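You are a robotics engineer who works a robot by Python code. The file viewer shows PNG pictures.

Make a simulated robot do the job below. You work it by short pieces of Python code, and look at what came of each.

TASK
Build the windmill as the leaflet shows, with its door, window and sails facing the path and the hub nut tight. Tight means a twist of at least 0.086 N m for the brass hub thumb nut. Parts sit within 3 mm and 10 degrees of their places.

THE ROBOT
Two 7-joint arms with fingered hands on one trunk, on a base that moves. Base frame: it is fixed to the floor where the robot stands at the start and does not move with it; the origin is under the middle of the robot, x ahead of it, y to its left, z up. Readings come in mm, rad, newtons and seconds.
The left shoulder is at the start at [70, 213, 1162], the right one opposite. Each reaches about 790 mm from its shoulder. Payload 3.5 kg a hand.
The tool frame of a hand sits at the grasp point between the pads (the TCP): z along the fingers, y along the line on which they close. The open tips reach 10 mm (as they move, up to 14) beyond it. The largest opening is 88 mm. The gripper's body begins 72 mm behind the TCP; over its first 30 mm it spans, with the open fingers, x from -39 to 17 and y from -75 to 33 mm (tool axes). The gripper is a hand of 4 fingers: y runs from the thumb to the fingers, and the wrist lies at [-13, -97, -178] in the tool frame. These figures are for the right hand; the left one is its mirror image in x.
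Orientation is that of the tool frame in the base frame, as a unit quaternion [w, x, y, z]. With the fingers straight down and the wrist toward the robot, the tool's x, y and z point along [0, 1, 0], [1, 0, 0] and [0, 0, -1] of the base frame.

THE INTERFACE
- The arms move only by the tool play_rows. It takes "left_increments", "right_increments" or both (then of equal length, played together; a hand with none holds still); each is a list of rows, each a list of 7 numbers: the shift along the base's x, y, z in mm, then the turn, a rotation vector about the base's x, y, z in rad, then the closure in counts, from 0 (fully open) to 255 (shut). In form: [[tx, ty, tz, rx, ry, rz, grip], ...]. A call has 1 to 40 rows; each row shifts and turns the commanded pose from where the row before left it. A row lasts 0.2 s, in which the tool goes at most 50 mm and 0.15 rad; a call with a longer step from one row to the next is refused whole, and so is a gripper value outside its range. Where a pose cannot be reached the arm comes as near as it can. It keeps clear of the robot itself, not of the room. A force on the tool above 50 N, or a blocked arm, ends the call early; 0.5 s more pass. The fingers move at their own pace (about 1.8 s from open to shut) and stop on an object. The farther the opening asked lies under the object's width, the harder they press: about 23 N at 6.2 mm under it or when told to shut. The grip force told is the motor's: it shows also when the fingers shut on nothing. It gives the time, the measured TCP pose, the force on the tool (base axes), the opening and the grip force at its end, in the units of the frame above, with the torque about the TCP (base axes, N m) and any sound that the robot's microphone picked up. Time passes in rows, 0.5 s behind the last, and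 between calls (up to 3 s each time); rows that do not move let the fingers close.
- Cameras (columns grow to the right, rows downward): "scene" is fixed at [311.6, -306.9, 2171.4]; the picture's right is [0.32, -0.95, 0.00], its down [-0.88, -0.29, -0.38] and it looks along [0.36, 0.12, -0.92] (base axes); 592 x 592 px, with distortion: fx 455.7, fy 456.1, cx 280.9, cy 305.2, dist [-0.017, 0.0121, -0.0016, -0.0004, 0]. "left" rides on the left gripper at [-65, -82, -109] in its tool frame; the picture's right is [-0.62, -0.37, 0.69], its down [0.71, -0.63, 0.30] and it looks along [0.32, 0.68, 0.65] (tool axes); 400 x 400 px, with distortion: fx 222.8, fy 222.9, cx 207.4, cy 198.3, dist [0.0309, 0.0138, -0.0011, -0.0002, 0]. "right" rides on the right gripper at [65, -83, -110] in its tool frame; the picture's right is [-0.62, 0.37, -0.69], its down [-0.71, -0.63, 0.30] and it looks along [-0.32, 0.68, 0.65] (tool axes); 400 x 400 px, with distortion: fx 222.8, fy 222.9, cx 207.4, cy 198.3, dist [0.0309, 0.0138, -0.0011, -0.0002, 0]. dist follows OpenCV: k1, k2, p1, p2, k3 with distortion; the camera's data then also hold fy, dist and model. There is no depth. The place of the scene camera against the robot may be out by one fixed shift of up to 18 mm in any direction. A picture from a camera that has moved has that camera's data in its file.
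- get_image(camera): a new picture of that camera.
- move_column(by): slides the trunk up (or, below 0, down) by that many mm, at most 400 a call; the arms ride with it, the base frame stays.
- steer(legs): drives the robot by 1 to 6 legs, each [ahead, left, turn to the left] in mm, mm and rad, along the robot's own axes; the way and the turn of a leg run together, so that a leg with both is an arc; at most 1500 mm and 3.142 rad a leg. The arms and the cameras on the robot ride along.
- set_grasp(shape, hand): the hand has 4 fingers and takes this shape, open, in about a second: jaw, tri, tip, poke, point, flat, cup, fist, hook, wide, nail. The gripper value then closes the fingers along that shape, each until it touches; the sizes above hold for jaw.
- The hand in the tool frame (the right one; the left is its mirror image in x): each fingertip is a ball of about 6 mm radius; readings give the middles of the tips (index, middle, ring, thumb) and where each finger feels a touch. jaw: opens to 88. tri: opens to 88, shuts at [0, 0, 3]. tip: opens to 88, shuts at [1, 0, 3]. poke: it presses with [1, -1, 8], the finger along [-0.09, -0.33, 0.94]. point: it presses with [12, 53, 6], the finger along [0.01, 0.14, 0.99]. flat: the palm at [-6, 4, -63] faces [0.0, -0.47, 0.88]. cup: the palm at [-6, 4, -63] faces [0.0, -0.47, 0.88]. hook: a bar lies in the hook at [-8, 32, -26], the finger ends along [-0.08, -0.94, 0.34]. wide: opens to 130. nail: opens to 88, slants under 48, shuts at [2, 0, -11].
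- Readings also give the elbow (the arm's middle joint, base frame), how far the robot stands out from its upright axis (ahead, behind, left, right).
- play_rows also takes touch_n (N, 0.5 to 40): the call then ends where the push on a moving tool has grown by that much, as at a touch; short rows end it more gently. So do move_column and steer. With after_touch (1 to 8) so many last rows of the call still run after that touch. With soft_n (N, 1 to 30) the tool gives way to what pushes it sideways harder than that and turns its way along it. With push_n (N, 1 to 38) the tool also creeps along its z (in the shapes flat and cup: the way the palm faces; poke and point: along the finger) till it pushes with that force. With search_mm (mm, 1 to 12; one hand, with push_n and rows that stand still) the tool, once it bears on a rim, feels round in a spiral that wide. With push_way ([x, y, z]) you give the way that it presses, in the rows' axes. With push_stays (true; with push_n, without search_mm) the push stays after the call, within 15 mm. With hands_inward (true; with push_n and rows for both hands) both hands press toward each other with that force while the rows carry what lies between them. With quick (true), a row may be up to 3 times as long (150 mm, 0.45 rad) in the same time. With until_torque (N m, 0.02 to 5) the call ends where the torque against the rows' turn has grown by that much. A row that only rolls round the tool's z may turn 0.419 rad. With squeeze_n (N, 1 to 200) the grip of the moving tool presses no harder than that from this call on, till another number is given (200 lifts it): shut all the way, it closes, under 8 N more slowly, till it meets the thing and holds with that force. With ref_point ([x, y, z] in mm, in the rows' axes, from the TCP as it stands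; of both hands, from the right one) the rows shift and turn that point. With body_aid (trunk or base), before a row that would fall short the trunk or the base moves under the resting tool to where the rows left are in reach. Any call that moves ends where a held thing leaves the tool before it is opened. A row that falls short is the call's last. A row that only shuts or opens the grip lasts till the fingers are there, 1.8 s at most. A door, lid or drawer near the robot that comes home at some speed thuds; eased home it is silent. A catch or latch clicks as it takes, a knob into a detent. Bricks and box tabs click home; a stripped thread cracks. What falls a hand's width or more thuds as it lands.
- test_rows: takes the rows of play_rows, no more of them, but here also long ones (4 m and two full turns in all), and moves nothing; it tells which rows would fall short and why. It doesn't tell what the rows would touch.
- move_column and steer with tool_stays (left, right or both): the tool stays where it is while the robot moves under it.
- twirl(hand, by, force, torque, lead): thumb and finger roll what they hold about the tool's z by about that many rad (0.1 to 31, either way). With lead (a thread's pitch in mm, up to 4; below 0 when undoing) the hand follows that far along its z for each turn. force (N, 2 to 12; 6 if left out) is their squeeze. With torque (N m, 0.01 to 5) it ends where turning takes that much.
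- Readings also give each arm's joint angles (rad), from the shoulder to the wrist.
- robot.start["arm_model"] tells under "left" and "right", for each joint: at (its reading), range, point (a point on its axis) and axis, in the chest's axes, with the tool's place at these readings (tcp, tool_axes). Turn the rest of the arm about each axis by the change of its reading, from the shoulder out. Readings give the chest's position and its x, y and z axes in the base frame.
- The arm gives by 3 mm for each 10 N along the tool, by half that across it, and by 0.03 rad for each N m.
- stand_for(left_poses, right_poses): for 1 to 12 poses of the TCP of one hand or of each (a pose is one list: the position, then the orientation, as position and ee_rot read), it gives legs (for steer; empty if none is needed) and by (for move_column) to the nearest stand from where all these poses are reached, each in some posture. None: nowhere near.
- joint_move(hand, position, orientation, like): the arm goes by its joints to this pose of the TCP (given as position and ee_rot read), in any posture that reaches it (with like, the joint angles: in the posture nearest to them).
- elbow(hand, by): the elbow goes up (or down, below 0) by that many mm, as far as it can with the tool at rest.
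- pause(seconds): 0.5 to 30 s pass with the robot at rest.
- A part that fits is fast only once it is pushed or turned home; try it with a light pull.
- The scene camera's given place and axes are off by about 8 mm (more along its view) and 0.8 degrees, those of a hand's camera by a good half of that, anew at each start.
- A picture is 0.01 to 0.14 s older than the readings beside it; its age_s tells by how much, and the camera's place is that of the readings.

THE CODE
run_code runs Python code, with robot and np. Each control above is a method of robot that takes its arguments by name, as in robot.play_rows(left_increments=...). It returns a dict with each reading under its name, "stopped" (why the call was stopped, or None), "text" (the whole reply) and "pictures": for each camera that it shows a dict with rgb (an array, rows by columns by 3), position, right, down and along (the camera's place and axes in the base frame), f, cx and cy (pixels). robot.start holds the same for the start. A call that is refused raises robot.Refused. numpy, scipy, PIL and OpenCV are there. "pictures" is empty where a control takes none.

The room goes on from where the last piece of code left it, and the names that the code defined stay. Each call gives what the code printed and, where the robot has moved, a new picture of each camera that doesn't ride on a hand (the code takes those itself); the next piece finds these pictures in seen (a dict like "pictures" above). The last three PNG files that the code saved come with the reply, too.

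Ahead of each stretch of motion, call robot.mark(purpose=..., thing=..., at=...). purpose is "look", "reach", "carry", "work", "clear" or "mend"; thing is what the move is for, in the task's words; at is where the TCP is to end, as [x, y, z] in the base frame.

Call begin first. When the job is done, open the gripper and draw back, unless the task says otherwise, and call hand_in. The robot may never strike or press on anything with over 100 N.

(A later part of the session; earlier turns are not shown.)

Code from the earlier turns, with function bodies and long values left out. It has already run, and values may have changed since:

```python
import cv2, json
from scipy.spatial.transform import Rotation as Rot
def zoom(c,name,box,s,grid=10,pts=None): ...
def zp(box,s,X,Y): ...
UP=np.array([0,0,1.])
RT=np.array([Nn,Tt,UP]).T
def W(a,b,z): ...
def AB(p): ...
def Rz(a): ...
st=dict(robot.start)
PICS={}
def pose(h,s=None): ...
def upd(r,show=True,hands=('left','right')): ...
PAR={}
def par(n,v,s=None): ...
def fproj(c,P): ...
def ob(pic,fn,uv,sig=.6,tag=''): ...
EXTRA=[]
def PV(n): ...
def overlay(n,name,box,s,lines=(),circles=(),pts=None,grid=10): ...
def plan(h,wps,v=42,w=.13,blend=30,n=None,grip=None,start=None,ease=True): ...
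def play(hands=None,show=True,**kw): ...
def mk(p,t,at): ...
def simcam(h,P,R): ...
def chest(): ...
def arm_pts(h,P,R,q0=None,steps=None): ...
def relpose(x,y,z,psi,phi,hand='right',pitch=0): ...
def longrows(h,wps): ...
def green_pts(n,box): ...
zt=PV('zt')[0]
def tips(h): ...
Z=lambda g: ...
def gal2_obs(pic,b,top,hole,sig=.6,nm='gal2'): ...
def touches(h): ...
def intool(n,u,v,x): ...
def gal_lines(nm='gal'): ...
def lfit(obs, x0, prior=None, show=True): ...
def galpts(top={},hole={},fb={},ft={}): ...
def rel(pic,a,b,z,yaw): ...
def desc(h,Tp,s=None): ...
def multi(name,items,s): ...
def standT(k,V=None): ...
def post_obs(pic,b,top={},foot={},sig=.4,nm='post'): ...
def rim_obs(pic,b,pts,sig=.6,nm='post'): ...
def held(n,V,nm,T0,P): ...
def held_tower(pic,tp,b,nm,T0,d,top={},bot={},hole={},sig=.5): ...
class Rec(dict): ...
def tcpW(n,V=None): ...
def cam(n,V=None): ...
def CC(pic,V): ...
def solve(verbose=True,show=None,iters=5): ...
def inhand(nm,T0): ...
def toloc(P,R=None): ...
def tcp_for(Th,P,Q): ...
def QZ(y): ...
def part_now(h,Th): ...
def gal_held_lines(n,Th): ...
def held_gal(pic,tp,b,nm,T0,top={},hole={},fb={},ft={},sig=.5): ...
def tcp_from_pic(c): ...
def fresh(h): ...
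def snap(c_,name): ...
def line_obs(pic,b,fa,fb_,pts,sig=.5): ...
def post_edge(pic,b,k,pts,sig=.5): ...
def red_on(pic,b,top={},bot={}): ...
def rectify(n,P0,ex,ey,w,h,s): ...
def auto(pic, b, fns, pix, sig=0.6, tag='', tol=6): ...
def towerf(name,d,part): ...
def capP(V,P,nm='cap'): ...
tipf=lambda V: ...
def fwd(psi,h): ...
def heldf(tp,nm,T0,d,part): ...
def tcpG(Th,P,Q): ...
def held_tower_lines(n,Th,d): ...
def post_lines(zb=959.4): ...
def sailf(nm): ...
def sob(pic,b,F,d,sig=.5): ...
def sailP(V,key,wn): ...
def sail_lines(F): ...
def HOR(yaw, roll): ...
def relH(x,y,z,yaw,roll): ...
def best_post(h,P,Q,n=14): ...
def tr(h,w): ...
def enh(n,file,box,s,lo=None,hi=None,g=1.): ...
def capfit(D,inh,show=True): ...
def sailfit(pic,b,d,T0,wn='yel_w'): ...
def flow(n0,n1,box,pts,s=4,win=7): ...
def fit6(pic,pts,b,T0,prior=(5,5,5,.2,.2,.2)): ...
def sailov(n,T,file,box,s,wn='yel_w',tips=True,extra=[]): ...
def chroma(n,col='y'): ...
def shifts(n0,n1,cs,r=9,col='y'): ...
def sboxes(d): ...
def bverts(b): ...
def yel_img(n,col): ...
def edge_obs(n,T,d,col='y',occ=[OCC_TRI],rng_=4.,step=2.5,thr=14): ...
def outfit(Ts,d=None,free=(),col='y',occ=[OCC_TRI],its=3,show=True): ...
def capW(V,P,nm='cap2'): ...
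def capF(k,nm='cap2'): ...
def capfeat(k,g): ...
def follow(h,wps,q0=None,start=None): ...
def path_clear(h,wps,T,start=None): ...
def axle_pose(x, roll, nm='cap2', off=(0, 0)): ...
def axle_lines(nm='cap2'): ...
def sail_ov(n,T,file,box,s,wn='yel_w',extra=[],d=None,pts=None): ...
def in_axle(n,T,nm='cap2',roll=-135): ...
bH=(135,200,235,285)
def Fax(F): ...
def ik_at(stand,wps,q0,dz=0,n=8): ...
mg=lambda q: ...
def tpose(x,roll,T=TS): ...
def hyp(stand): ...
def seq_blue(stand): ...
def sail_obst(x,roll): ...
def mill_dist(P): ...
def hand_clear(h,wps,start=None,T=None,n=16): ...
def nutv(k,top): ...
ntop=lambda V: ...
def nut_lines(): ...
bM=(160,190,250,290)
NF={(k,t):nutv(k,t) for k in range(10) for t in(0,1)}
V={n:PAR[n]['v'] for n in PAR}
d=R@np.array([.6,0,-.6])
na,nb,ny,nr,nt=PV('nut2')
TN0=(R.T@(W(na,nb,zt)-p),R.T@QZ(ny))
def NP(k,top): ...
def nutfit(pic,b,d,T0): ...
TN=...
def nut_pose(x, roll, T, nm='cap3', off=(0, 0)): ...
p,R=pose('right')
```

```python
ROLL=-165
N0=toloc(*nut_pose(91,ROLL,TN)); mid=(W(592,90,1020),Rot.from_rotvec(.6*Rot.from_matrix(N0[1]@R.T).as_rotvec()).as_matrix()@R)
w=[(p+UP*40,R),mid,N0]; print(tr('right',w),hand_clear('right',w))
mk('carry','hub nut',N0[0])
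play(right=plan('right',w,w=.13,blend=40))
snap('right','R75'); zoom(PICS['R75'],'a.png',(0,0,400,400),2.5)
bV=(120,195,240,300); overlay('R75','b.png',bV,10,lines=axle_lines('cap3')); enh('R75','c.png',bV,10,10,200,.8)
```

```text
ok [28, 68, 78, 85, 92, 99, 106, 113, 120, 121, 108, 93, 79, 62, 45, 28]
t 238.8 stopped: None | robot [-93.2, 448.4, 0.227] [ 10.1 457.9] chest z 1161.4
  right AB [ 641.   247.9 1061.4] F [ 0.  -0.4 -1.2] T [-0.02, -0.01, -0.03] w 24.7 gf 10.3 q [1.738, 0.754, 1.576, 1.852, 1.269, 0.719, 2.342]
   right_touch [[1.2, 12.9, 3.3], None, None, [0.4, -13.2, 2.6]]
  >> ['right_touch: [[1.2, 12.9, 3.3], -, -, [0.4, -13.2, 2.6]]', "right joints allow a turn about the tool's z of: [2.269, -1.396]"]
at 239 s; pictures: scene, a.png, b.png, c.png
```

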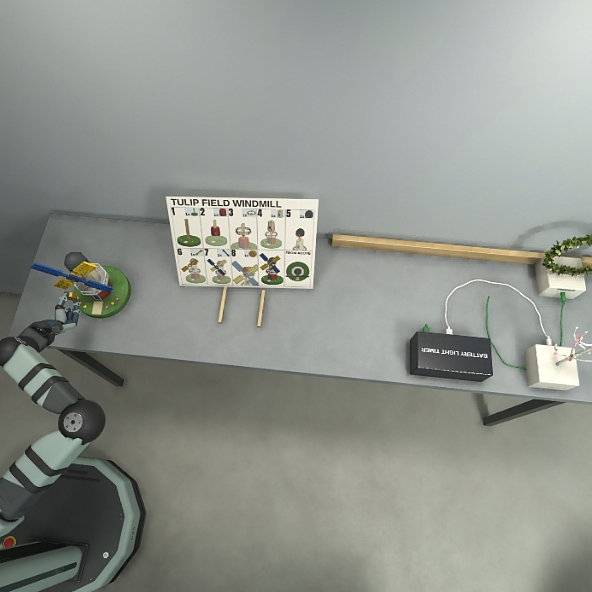

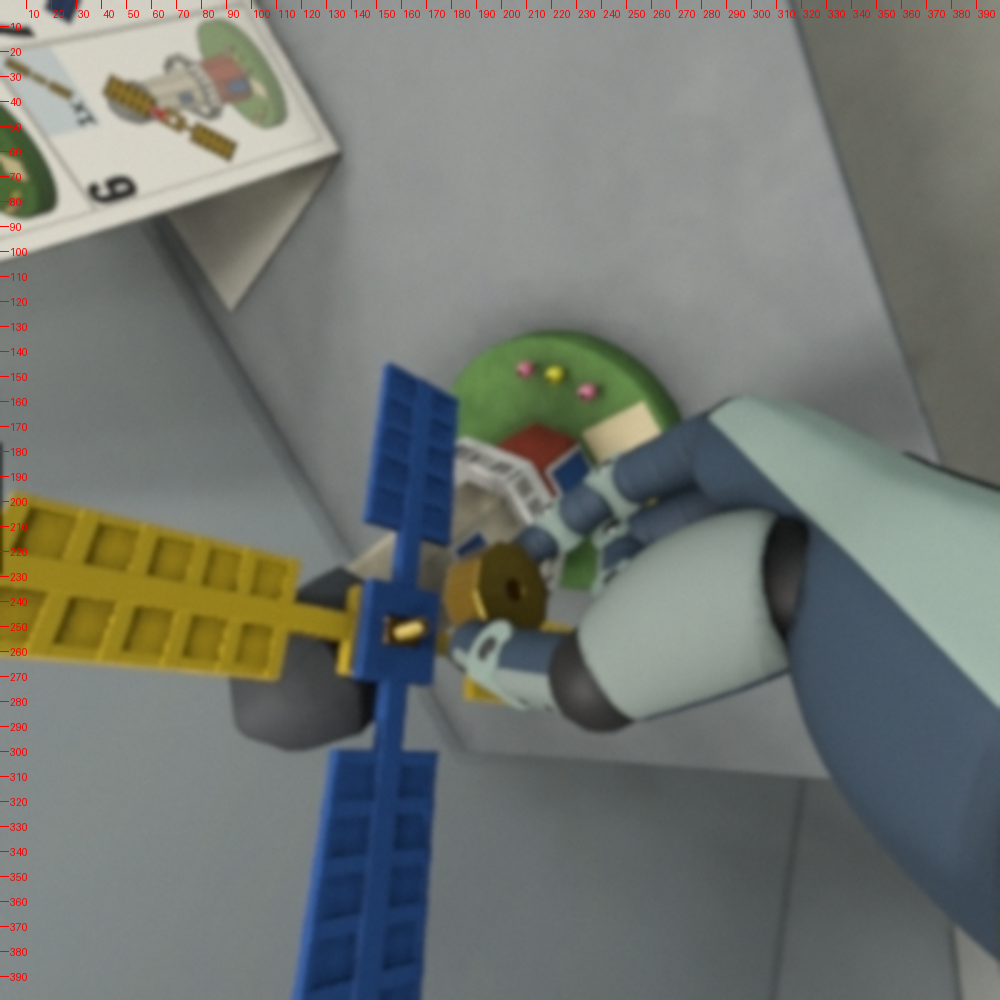

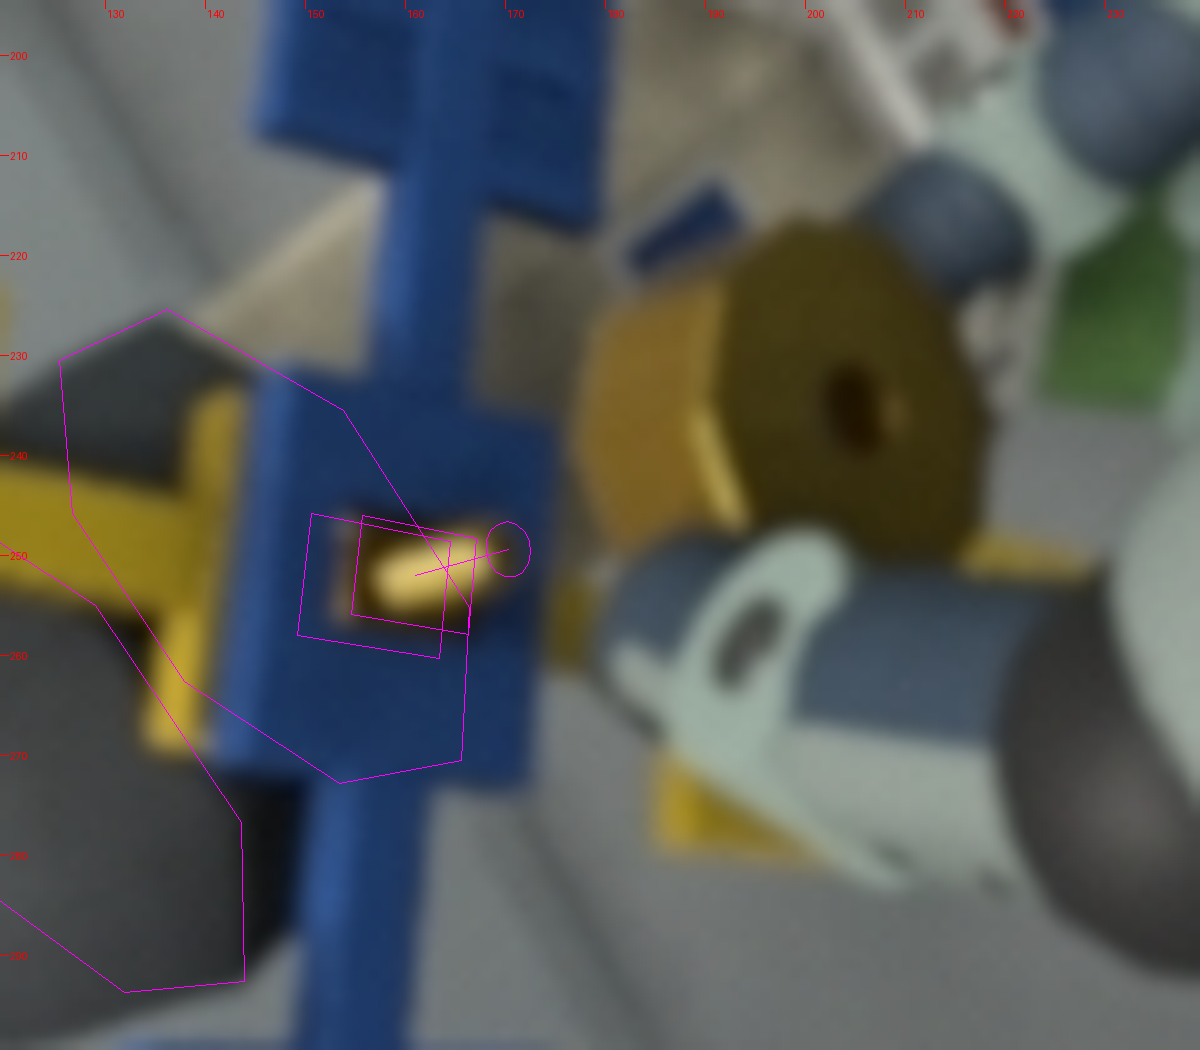

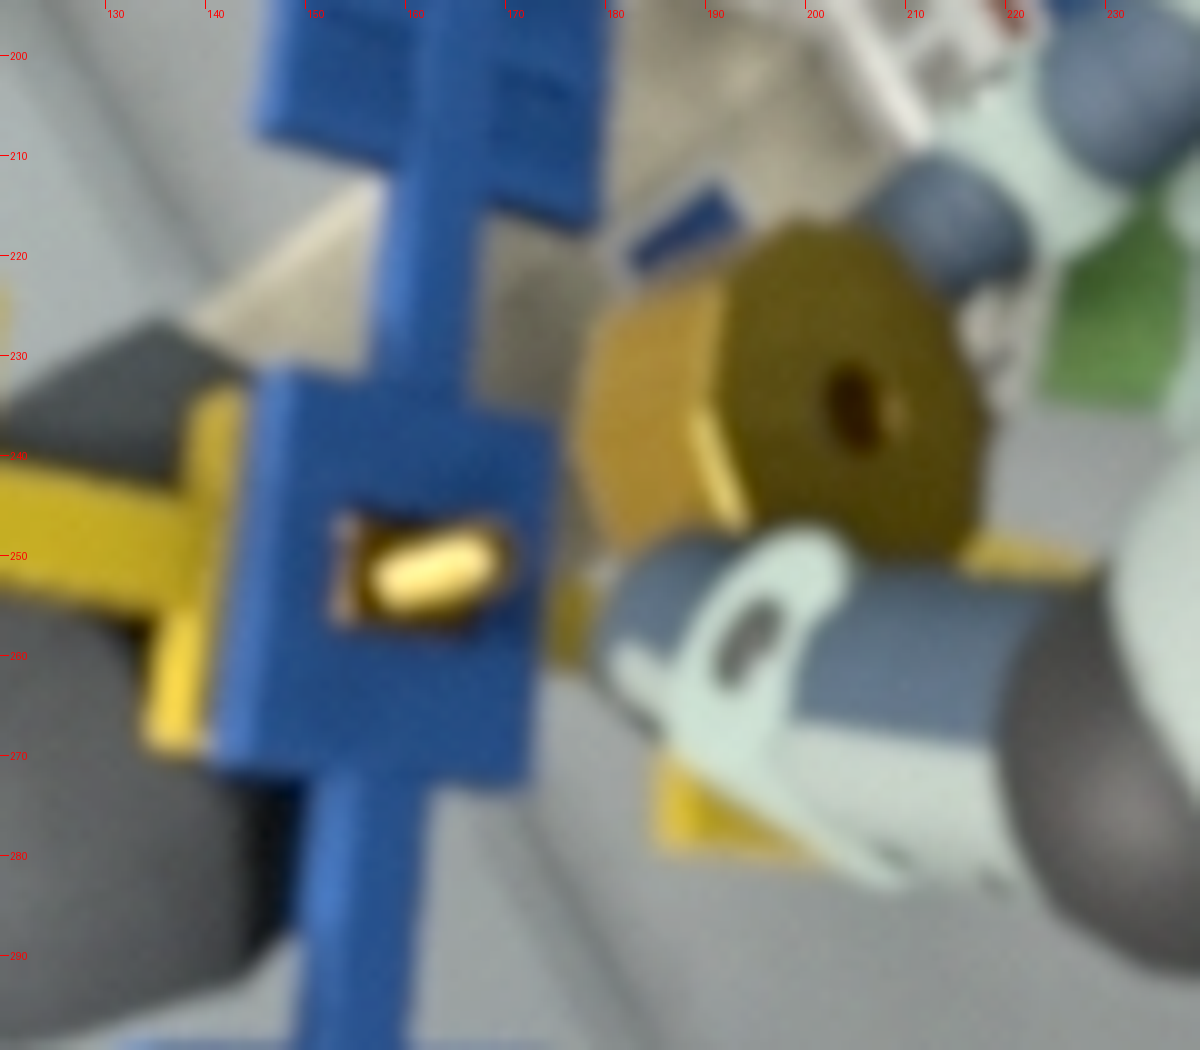

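```python
par('cap4',PV('cap3'),[5,5,5,5.]); EXTRA.append(lambda V:(V['cap4']-V['cap3'])/np.array([.5,.4,.2,.7]))
b75=(bV,10); CF4={k:capF(k,'cap4') for k in ['top%d'%i for i in range(8)]+['bot%d'%i for i in range(8)]}
auto('R75',b75,CF4,[(160,317),(243,984)],sig=.6,tag='cap4')
ob('R75',capF('tip','cap4'),zp(*b75,499,557),.35,'cap4tip')
ob('R75',capF('k2pp','cap4'),zp(*b75,343,616),.6,'k'); ob('R75',capF('k2pm','cap4'),zp(*b75,352,520),.6,'k')
# stub tip seen from the side while the blue sail went on
ob('R68',capF('tip','cap4'),zp(bH,12,933,455),.4,'cap4tip'); ob('R70',capF('tip','cap4'),zp(bH,12,878,445),.5,'cap4tip'); ob('R67',capF('tip','cap3'),zp(bH,12,812,447),.4,'cap3tip')
solve(show=['cap3','cap4','s9','p_R75','p_R68','p_R70'])
TN=nutfit('R75',b75,{(0,1):(795,216),(9,1):(720,278),(8,1):(700,410),(7,1):(742,534),(3,1):(990,425),(1,1):(882,232),'c':(855,411),(9,0):(597,320),(8,0):(570,440)},TN)
def nut_in(n,T,nm='cap4'):
    p,R=tcpW(n); c=PV(nm); P=QZ(c[3]).T@(p+R@T[0]-W(*c[:3]))-[0,0,PV('cg')[2]]; a=QZ(c[3]).T@(-R@T[1][:,2])
    return 'back face x %.1f left %.1f up %.1f; axis left %.1f up %.1f deg'%(-P[0],P[1],P[2],*np.degrees(a[1:]))
print(nut_in('R75',TN))
def nutT_lines(n,T):
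    p,R=tcpW(n); f=lambda P:p+R@(T[0]+T[1]@P); return [[f(NP(k,t)) for k in range(11)] for t in(0,1)]+[[f(np.array([3*np.cos(t),3*np.sin(t),z])) for t in np.linspace(0,6.29,20)] for z in(0,nt)]
overlay('R75','a.png',(145,205,230,270),14,lines=axle_lines('cap4')[3:]+nutT_lines('R75',TN))
```

```text
R75 [('bot5', 1.1), ('top2', 0.3)]
cap3 [ 742.2  258.7 1046.2    4.6] sd [0.8 0.8 0.4 0.3]
cap4 [ 742.3  258.7 1046.2    4.8] sd [0.9 0.9 0.4 0.4]
s9 [-0.4  0.3  0. ] sd [1.  1.1 0.1]
p_R75 [ 0.01  0.   -0.01] [-0.2 -0.3 -0.3] sd [0.11 0.11 0.11] [0.6 0.6 0.5]
p_R68 [-0. -0.  0.] [-0.1 -0.2 -0.2] sd [0.11 0.11 0.11] [0.6 0.5 0.4]
p_R70 [-0.  0. -0.] [0.2 0.5 0.2] sd [0.11 0.11 0.11] [0.6 0.5 0.4]
rms 0.61 worst [('L9', 'gal3 top1', [-0.2, 1.6]), ('R15', 'post top0', [-0.8, -0.9]), ('L9', 'gal3 top4', [-1.2, -0.7]), ('L21', 'post top2', [0.7, -0.7]), ('L9', 'gal3 top5', [0.9, 0.6])]
fit [ 0.859  0.075  0.259  0.034 -0.026  0.026] sd [0.523 0.712 0.805 0.02  0.022 0.015] res [[-0.4, -0.2], [0.0, 0.0], [-0.1, -0.6], [-0.1, 0.6], [0.1, 0.2], [-0.3, -0.3], [-0.0, 0.5], [0.3, -0.1], [0.6, -0.1]]
underside centre [ 1.1 -0.3 10.1] axis (should be 0,0,-1) tilt deg [-2.1  1.9]
back face x 91.9 left -3.0 up 0.3; axis left -2.1 up 1.5 deg
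at 239 s; pictures: a.png
```

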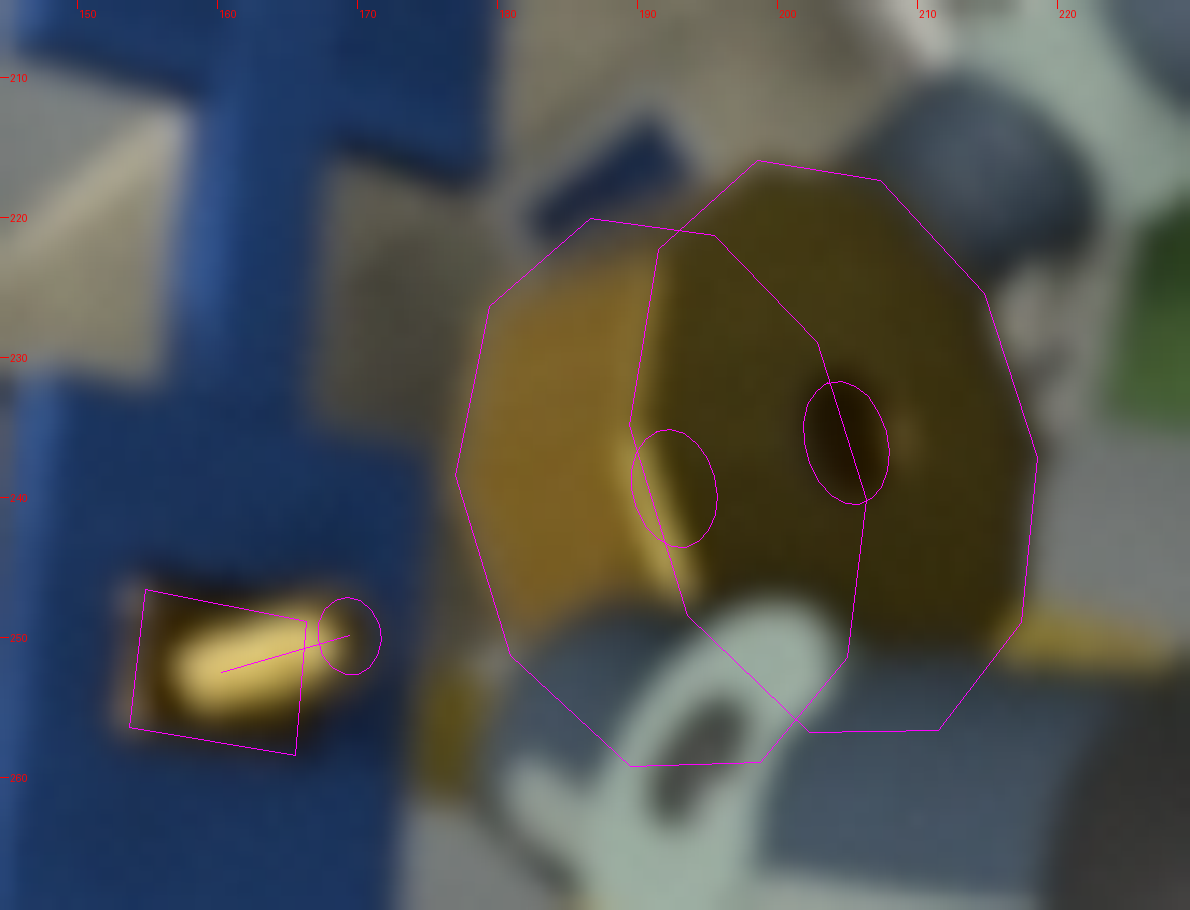

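```python
mid_=TN[0]+TN[1]@np.array([0,0,nt/2]); Rn=Rot.from_rotvec(np.cross(TN[1][:,2],[np.radians(-1.5),np.radians(1.6),-1])).as_matrix()@TN[1]; TN=(mid_-Rn@np.array([0,0,nt/2]),Rn); print(TN[0].round(2),np.degrees(Rn[:2,2]).round(1))
w=[nut_pose(78,ROLL,TN,'cap4'),nut_pose(65,ROLL,TN,'cap4')]
mk('carry','hub nut',toloc(w[-1][0]))
play(right=plan('right',w,v=8,blend=5,start=tcpW('R75')))
snap('right','R76'); print(nut_in('R76',TN))
overlay('R76','a.png',(145,205,230,270),14,lines=axle_lines('cap4')[3:]+nutT_lines('R76',TN)); bW=(90,130,250,330); enh('R75','b.png',bW,6,10,200,.8); enh('R76','c.png',bW,6,10,200,.8)
```

```text
[ 1.  -0.2 10.1] [-1.5  1.6]
t 240.3 stopped: None | robot [-93.2, 448.4, 0.227] [ 10.1 457.9] chest z 1161.4
  right AB [ 666.8  253.7 1061.6] F [-0.3 -0.1 -0.9] T [-0.01, -0.01, 0.0] w 24.7 gf 10.6 q [1.733, 0.719, 1.569, 1.723, 1.169, 0.663, 2.194]
   right_touch [[0.9, 13.6, 3.3], None, None, [0.0, -12.5, 2.4]]
  >> ['right_touch: [[0.9, 13.6, 3.3], -, -, [0.0, -12.5, 2.4]]', "right joints allow a turn about the tool's z of: [2.269, -1.571]"]
back face x 65.4 left 1.3 up -0.0; axis left 0.3 up -0.0 deg
at 240 s; pictures: scene, a.png, b.png, c.png
```

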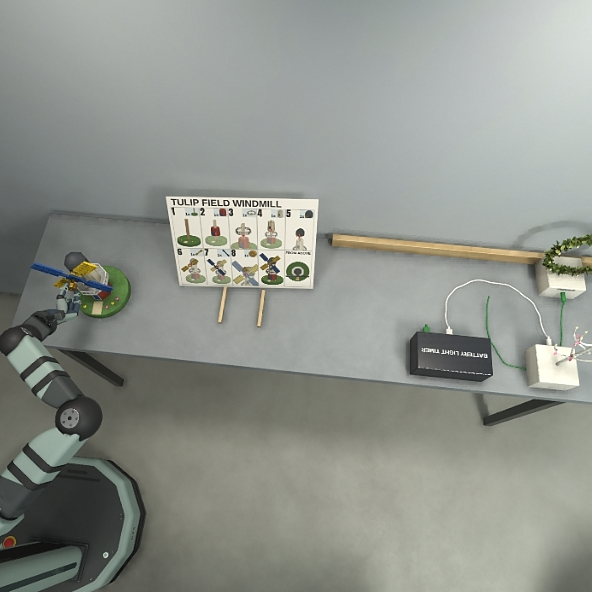

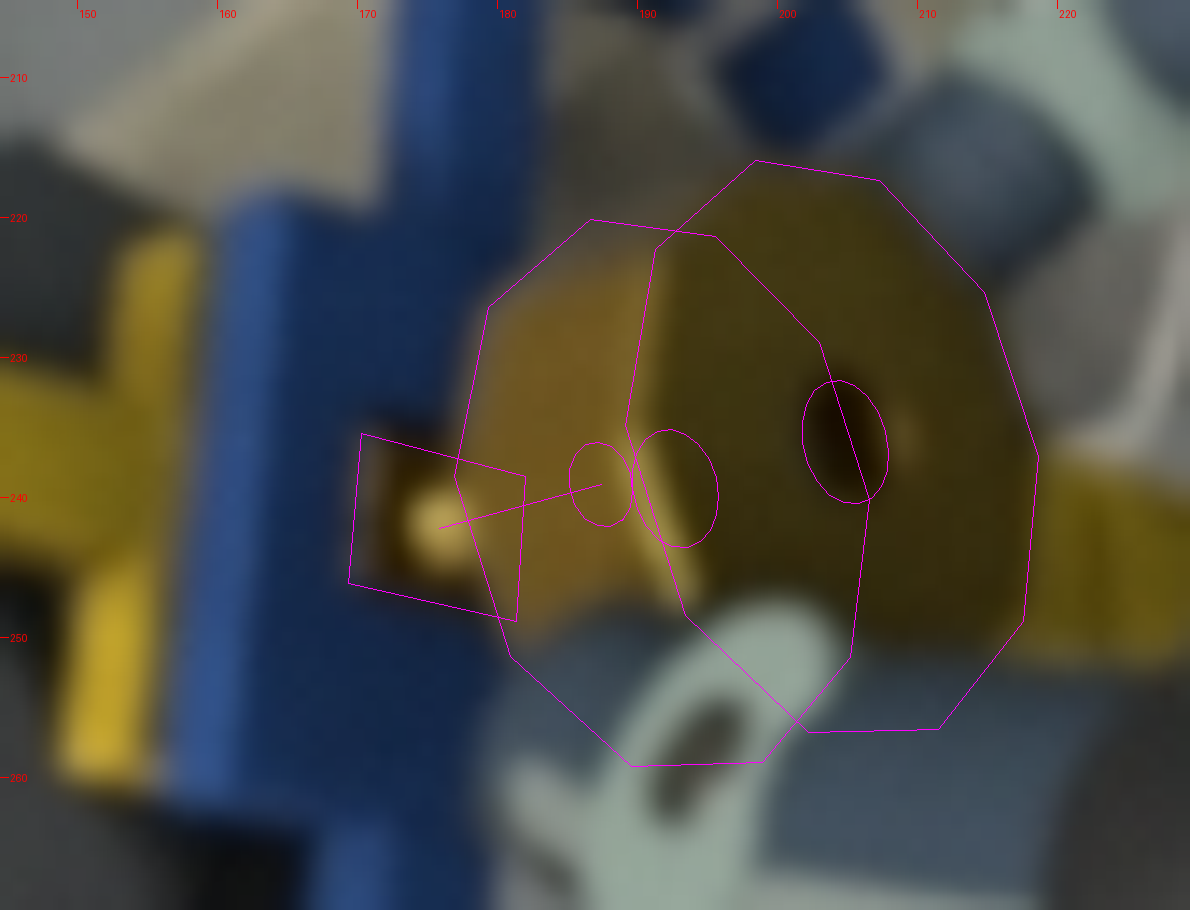

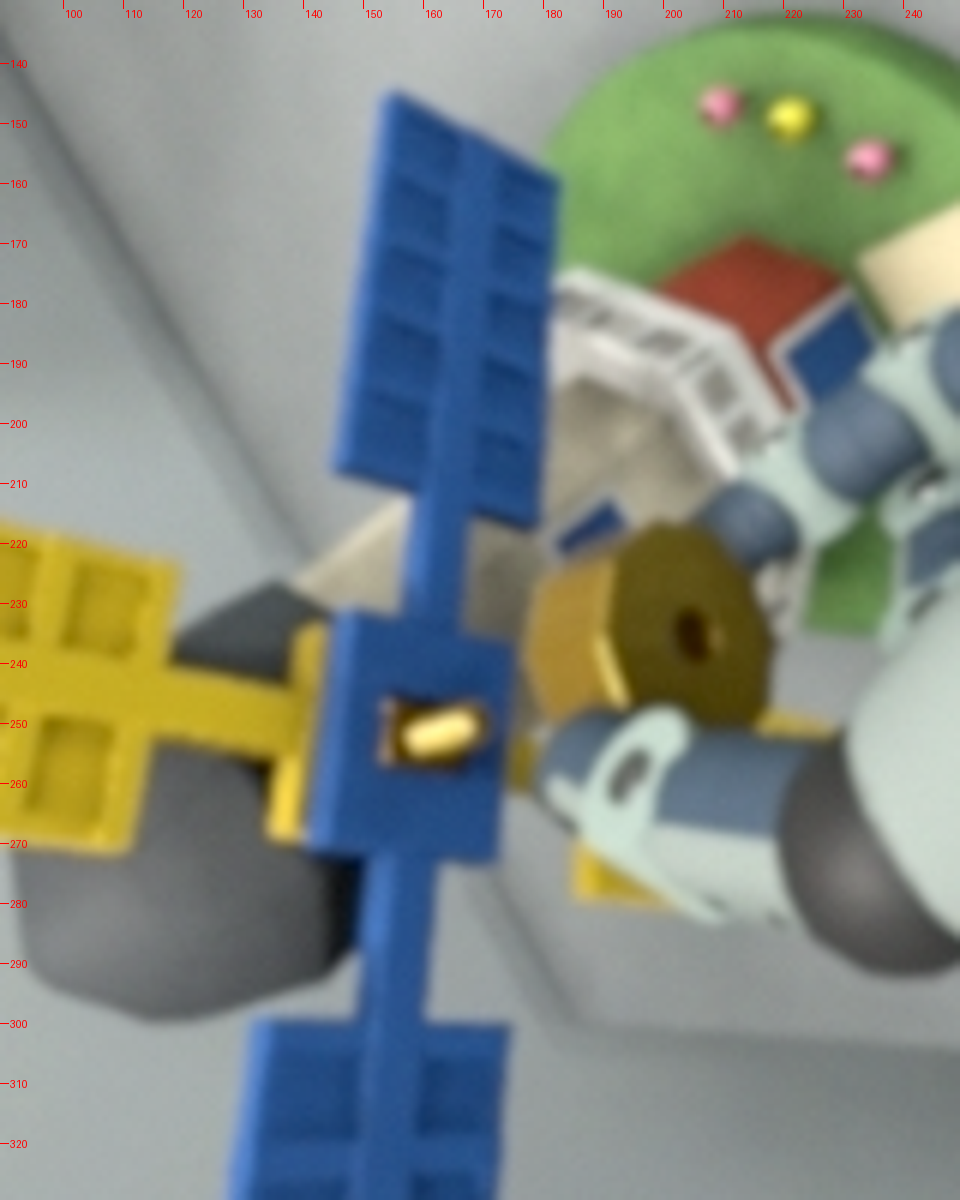

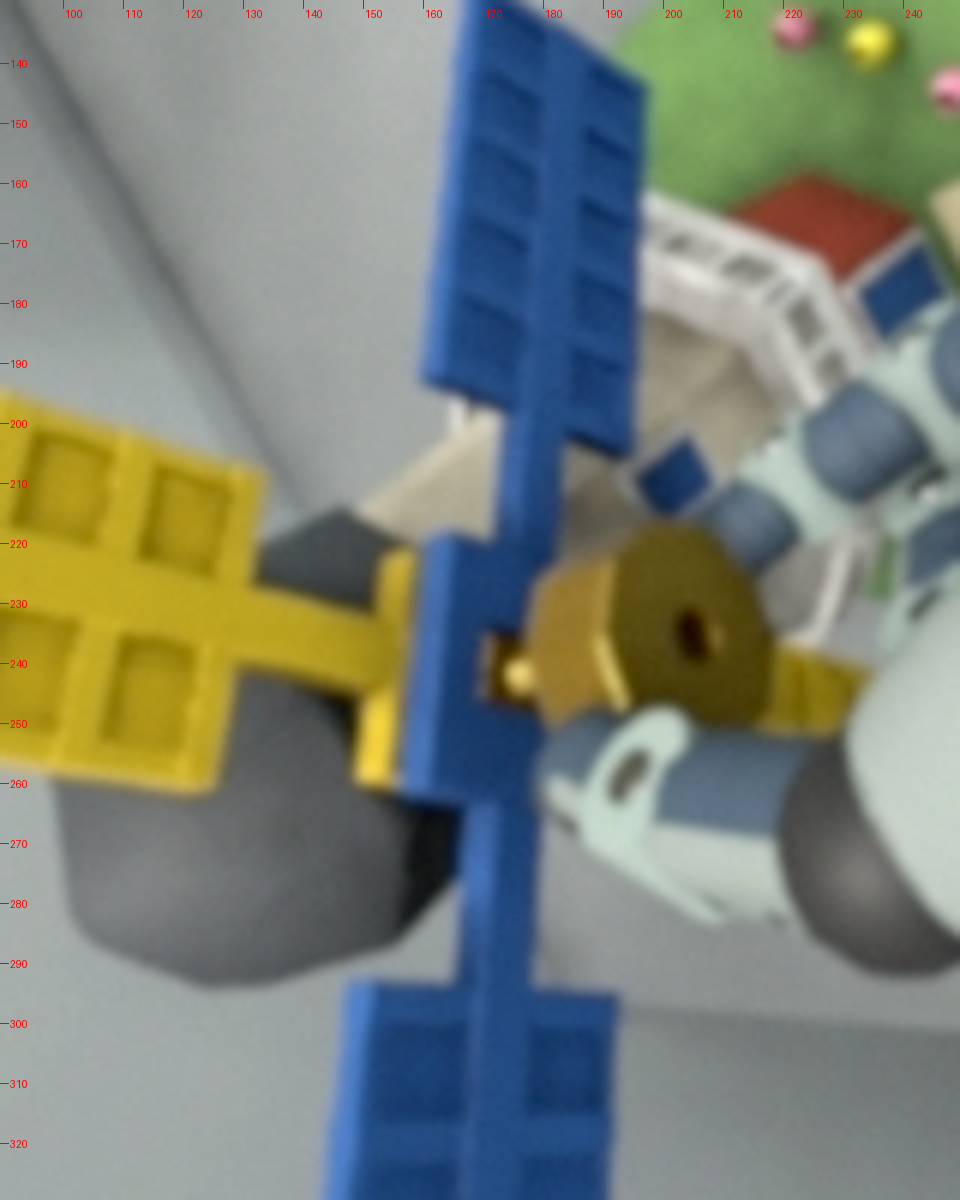

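```python
def plane_img(n,x,cy,cz,r,res=.25,nm='cap4'):
    V={k:PAR[k]['v'] for k in PAR}; u=np.arange(-r,r+1e-6,res); Y,Zz=np.meshgrid(cy-u,cz-u)
    c=V[nm]; P=W(*c[:3])+(QZ(c[3])@np.stack([np.full(Y.size,-x),Y.ravel(),Zz.ravel()+V['cg'][2]])).T
    uv=fproj(cam(n),P).astype(np.float32); return cv2.remap(np.asarray(PICS[n]['rgb']).astype(np.float32),uv[:,0].reshape(Y.shape),uv[:,1].reshape(Y.shape),cv2.INTER_CUBIC)
def tie(n0,n1,feats,tag,add=True,m=3.5):
    V={k:PAR[k]['v'] for k in PAR}; out=[]
    for i,(x,cy,cz,r) in enumerate(feats):
        A=plane_img(n0,x,cy,cz,r); B=plane_img(n1,x,cy,cz,r+m); s=cv2.matchTemplate(B,A,cv2.TM_CCOEFF_NORMED); j,k=np.unravel_index(s.argmax(),s.shape)
        def sub(a,b,c_): return .5*(a-c_)/(a-2*b+c_)
        dj=sub(*s[j-1:j+2,k]) if 0<j<s.shape[0]-1 else 0; dk=sub(*s[j,k-1:k+2]) if 0<k<s.shape[1]-1 else 0
        dy=-((k+dk)*.25-m); dz=-((j+dj)*.25-m); out.append((round(float(dy),2),round(float(dz),2),round(float(s.max()),2)))
        if add and s.max()>.85:
            P0=capW(V,[-x,cy,cz+V['cg'][2]],'cap4'); P1=capW(V,[-x,cy+dy,cz+dz+V['cg'][2]],'cap4'); nm=tag+str(i); par(nm,AB(P0),[.8,20,20])
            ob(n0,lambda V,nm=nm:RT@V[nm],fproj(cam(n0),P0),.25,nm); ob(n1,lambda V,nm=nm:RT@V[nm],fproj(cam(n1),P1),.25,nm)
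    return out
def on_sail(roll,al,ac): 
    R=HOR(0,roll); v=R[:,0]*al+R[:,1]*ac; return v[1],v[2]
FE=[(41,*on_sail(-135,50,8),8),(41,*on_sail(-135,50,-8),8),(41,*on_sail(-135,68,0),10),(47,*on_sail(-45,48,0),10),(47,*on_sail(-45,-48,0),10),(47.6,*on_sail(-45,14,12),5),(47.6,*on_sail(-45,-14,12),5)]
print(tie('R75','R76',FE,'t76_'))
solve(show=['cap4','p_R75','p_R76']); print(nut_in('R76',TN))
print(tie('R75','R76',FE,'x',add=False))
```

```text
[(0.35, -0.61, 0.95), (0.46, -0.56, 0.94), (0.28, -0.41, 0.98), (1.13, -0.79, 0.93), (0.44, -0.93, 0.92), (0.3, 0.13, 0.98), (0.27, -0.27, 0.94)]
cap4 [ 742.3  258.7 1046.1    4.8] sd [0.9 0.9 0.4 0.4]
p_R75 [ 0.02 -0.01 -0.  ] [-0.5 -0.2 -0.4] sd [0.1  0.11 0.11] [0.5 0.5 0.4]
p_R76 [-0.01  0.01 -0.01] [ 0.4 -0.1  0.1] sd [0.1  0.11 0.11] [0.5 0.5 0.4]
rms 0.61 worst [('L9', 'gal3 top1', [-0.2, 1.6]), ('R15', 'post top0', [-0.8, -0.9]), ('L9', 'gal3 top4', [-1.2, -0.7]), ('L21', 'post top2', [0.7, -0.7]), ('L9', 'gal3 top5', [0.9, 0.6])]
back face x 64.9 left 0.9 up 0.1; axis left 0.3 up -0.1 deg
[(-0.0, -0.11, 0.95), (0.02, -0.17, 0.94), (-0.02, 0.01, 0.98), (0.43, -0.34, 0.93), (0.04, -0.23, 0.93), (-0.25, 0.63, 0.98), (-0.17, 0.34, 0.94)]
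at 240 s; pictures: none, as the robot has not moved
```

```python
ax=QZ(PV('cap4')[3])[:,0]; lf=QZ(PV('cap4')[3])[:,1]
rows=[[*(ax*1.2-lf*.8),0,0,0,255]]+[[*(ax*1.0),0,0,0,255]]*11
mk('carry','hub nut',pose('right')[0]+ax*7)
play(right=rows,touch_n=2.5)
snap('right','R77'); print(nut_in('R77',TN),Fax(st['right_contact_force']))
print(tie('R76','R77',FE,'x',add=False))
overlay('R77','a.png',(145,205,230,270),14,lines=axle_lines('cap4')[3:]+nutT_lines('R77',TN)); enh('R77','c.png',bW,6,10,200,.8)
```

```text
t 242.9 stopped: None | robot [-93.2, 448.4, 0.227] [ 10.1 457.9] chest z 1161.4
  right AB [ 681.6  255.  1062.1] F [ 0.9 -0.  -0.9] T [0.01, -0.01, -0.02] w 24.7 gf 9.4 q [1.731, 0.698, 1.562, 1.66, 1.131, 0.649, 2.145]
   right_touch [[1.2, 13.2, 2.5], None, None, [-0.6, -12.6, 2.0]]
  >> ['right_touch: [[1.2, 13.2, 2.5], -, -, [-0.6, -12.6, 2.0]]', "right joints allow a turn about the tool's z of: [2.269, -1.745]"]
back face x 51.0 left -0.1 up 0.4; axis left 0.2 up 0.0 deg [ 0.9 -0.1 -0.9]
[(-0.17, 0.78, 0.94), (-0.35, 0.61, 0.96), (-0.25, 0.58, 0.98), (-0.45, 0.66, 0.96), (-0.24, 1.34, 0.95), (-1.04, 1.36, 0.93), (-0.5, 0.89, 0.98)]
at 243 s; pictures: scene, a.png, c.png
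```

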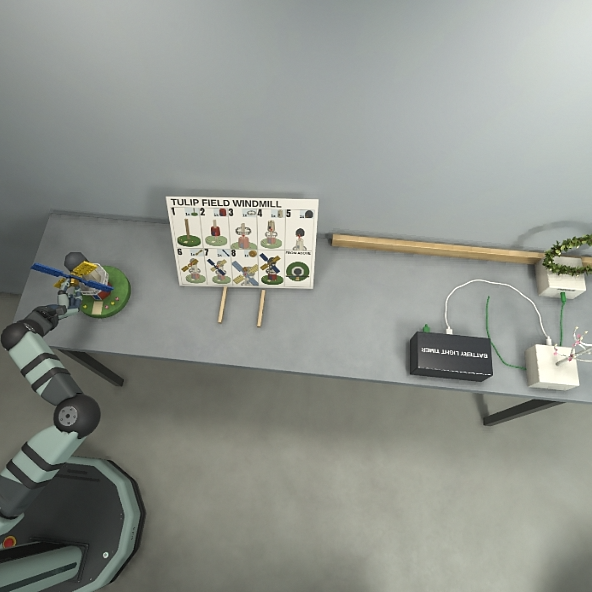

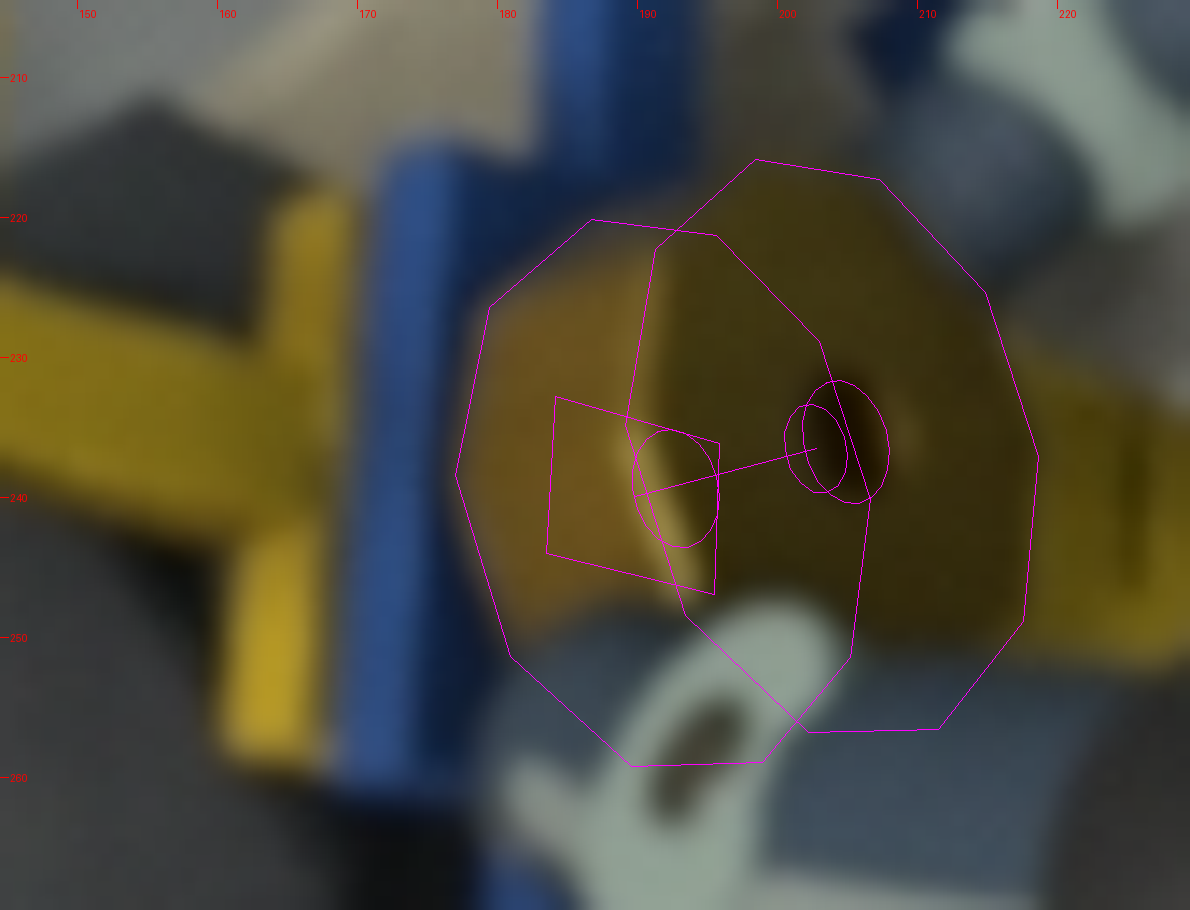

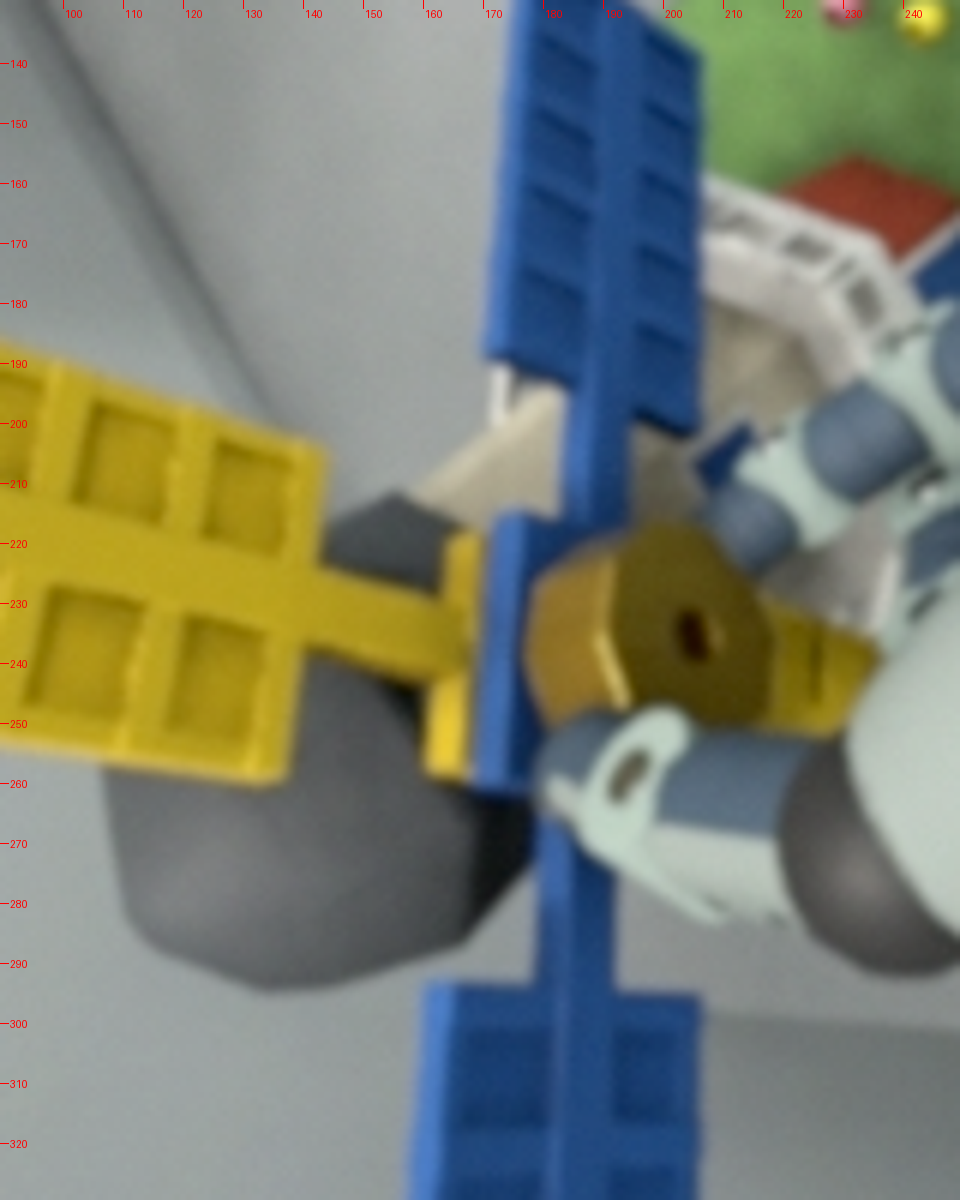

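```python
p0=pose('right')[0]; mk('carry','hub nut',p0+ax*3)
play(right=[[*(ax*.8),0,0,0,255]]*8,touch_n=2.5)
snap('right','R78'); print(nut_in('R78',TN),Fax(st['right_contact_force']),(pose('right')[0]-p0)@ax)
print(tie('R76','R78',FE[:5],'x',add=False))
overlay('R78','a.png',(145,205,230,270),14,lines=axle_lines('cap4')[3:]+nutT_lines('R78',TN)); enh('R78','c.png',bW,6,10,200,.8)
```

```text
t 244.2 stopped: stopped in row 4 (right hand): the force on the tool changed by as much as was asked; the commanded pose now lies on the row's line, as far along as the tool got | robot [-93.2, 448.4, 0.227] [ 10.1 457.9] chest z 1161.4
  right AB [ 681.3  252.6 1062.9] F [-1.6 -0.3 -1.5] T [0.03, -0.01, 0.02] w 24.7 gf 9.9 q [1.73, 0.696, 1.56, 1.655, 1.124, 0.648, 2.138]
   right_touch [[1.0, 12.2, 3.2], None, None, [-0.4, -13.0, 1.9]]
  >> ['right_touch: [[1.0, 12.2, 3.2], -, -, [-0.4, -13.0, 1.9]]', "right joints allow a turn about the tool's z of: [2.269, -1.745]", "stopped in row 4 (right hand): the force on the tool changed by as much as was asked; the commanded pose now lies on the row's line, as far along as the tool got"]
back face x 51.2 left -1.1 up 0.7; axis left 0.3 up 0.1 deg [-1.6 -0.2 -1.5] -0.5417436633854674
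[(-1.29, 0.77, 0.92), (-1.46, 0.64, 0.95), (-1.38, 0.64, 0.97), (-1.16, 0.66, 0.92), (-1.1, 0.42, 0.92)]
at 244 s; pictures: scene, a.png, c.png
```

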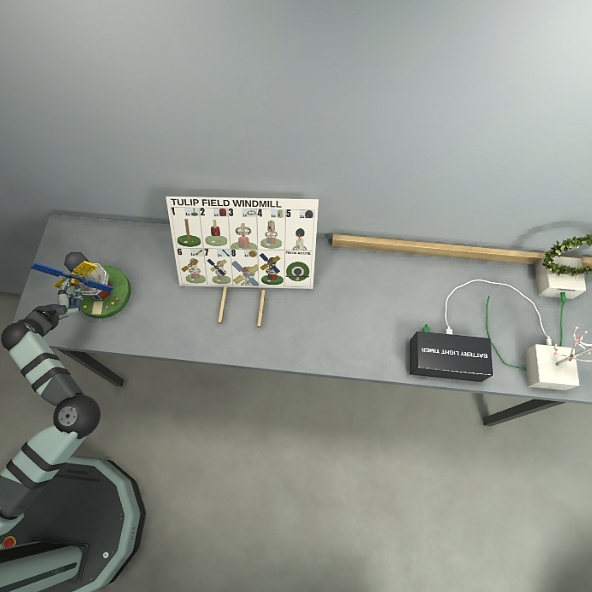

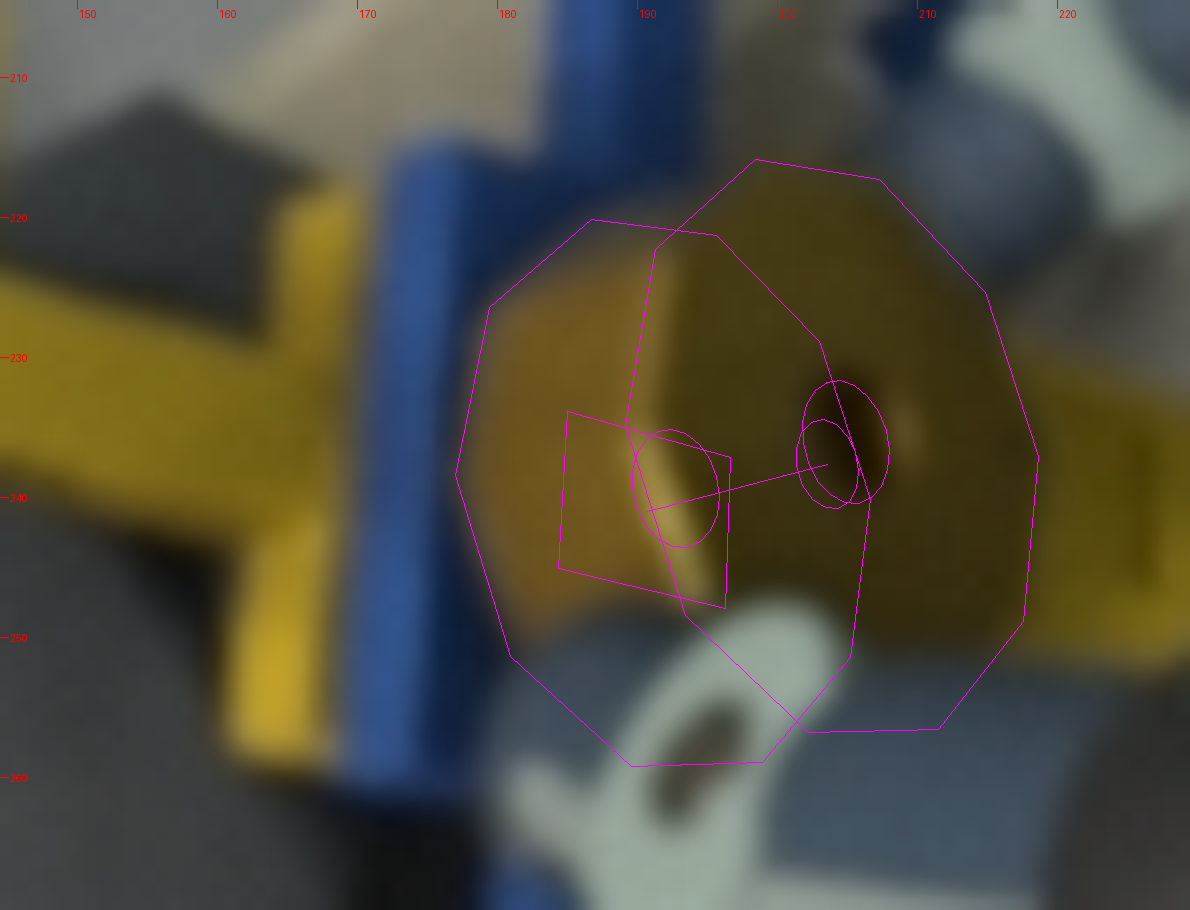

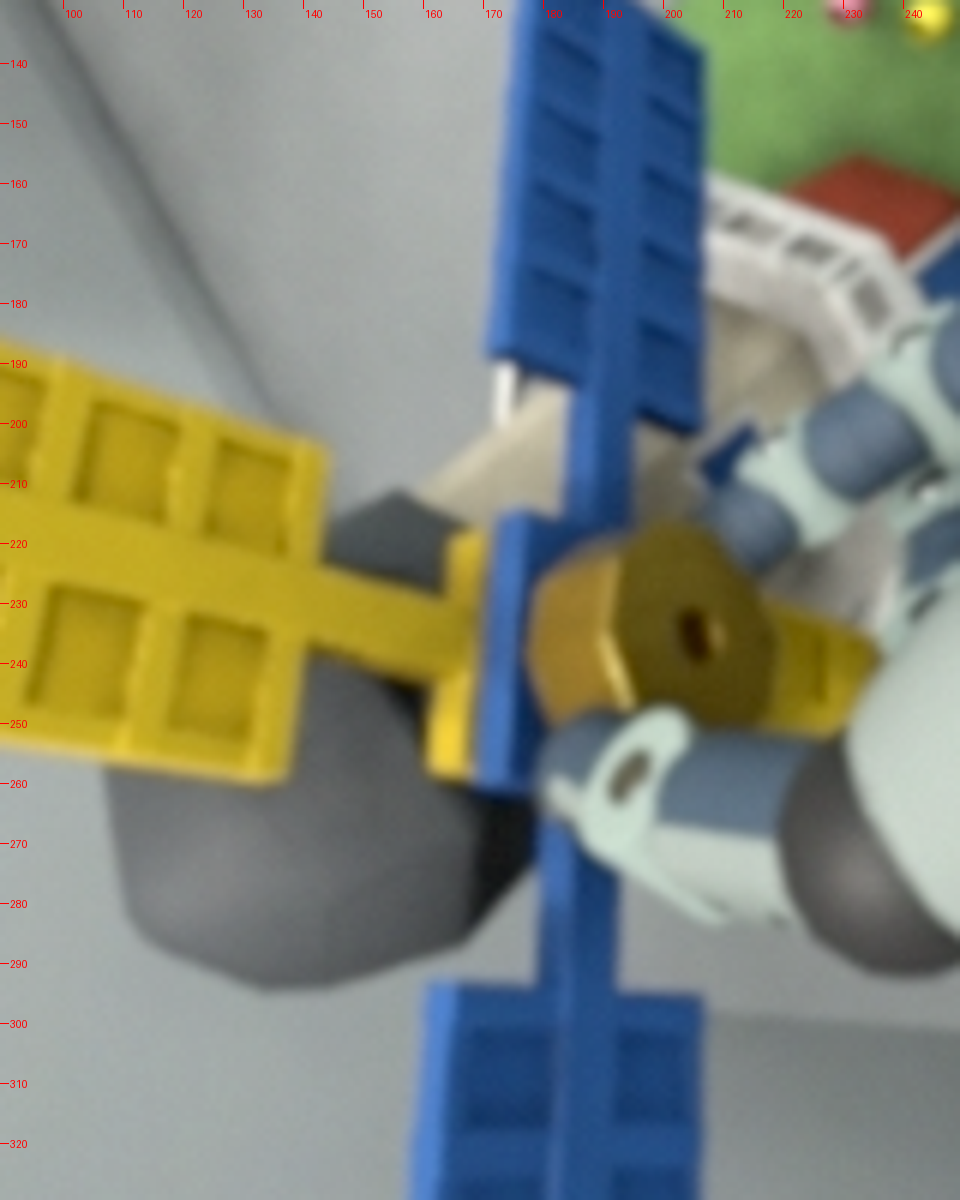

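```python
mk('work','hub nut',pose('right')[0]+ax*.8)
r=robot.twirl(hand='right',by=6.3,force=6,torque=.12,lead=.8); upd(r,False)
print('\n'.join(ln for ln in r['text'].split('\n') if not ln.startswith(('left','robot x','stands','chest','trunk'))))
snap('right','R79'); print(nut_in('R79',TN)); print(tie('R76','R79',FE[:5],'x',add=False))
overlay('R79','a.png',(145,205,230,270),14,lines=axle_lines('cap4')[3:]); enh('R79','c.png',bW,6,10,200,.8)
```

```text
time: 262.8
right_position: [609.5, 399.9, 1061.9]
right_ee_rot: [-0.51, 0.633, -0.34, 0.473]
right_contact_force: [0.2, -0.6, -0.3]
right_wrist_torque: [-0.01, 0.01, 0.01]
right_gripper_width: 30.0
right_grip_force: 0.0
right_shape: tip
right_fingertips: [[5.9, 21.0, 2.5], [-6.9, -2.2, -41.3], [-21.2, -4.2, -49.6], [-6.3, -20.4, 2.1]]
right_joint angles: [1.73, 0.695, 1.559, 1.649, 1.122, 0.646, 2.135]
right_elbow: [295.7, 154.6, 1199.3]
fingers rolled: 6.283
strokes: 9
back face x 48.8 left -1.3 up 1.2; axis left 0.2 up -0.0 deg
[(-0.33, -1.46, 0.91), (-0.11, -1.54, 0.92), (-0.58, -1.87, 0.96), (0.44, -0.65, 0.91), (0.16, -1.0, 0.9)]
at 263 s; pictures: scene, a.png, c.png
```

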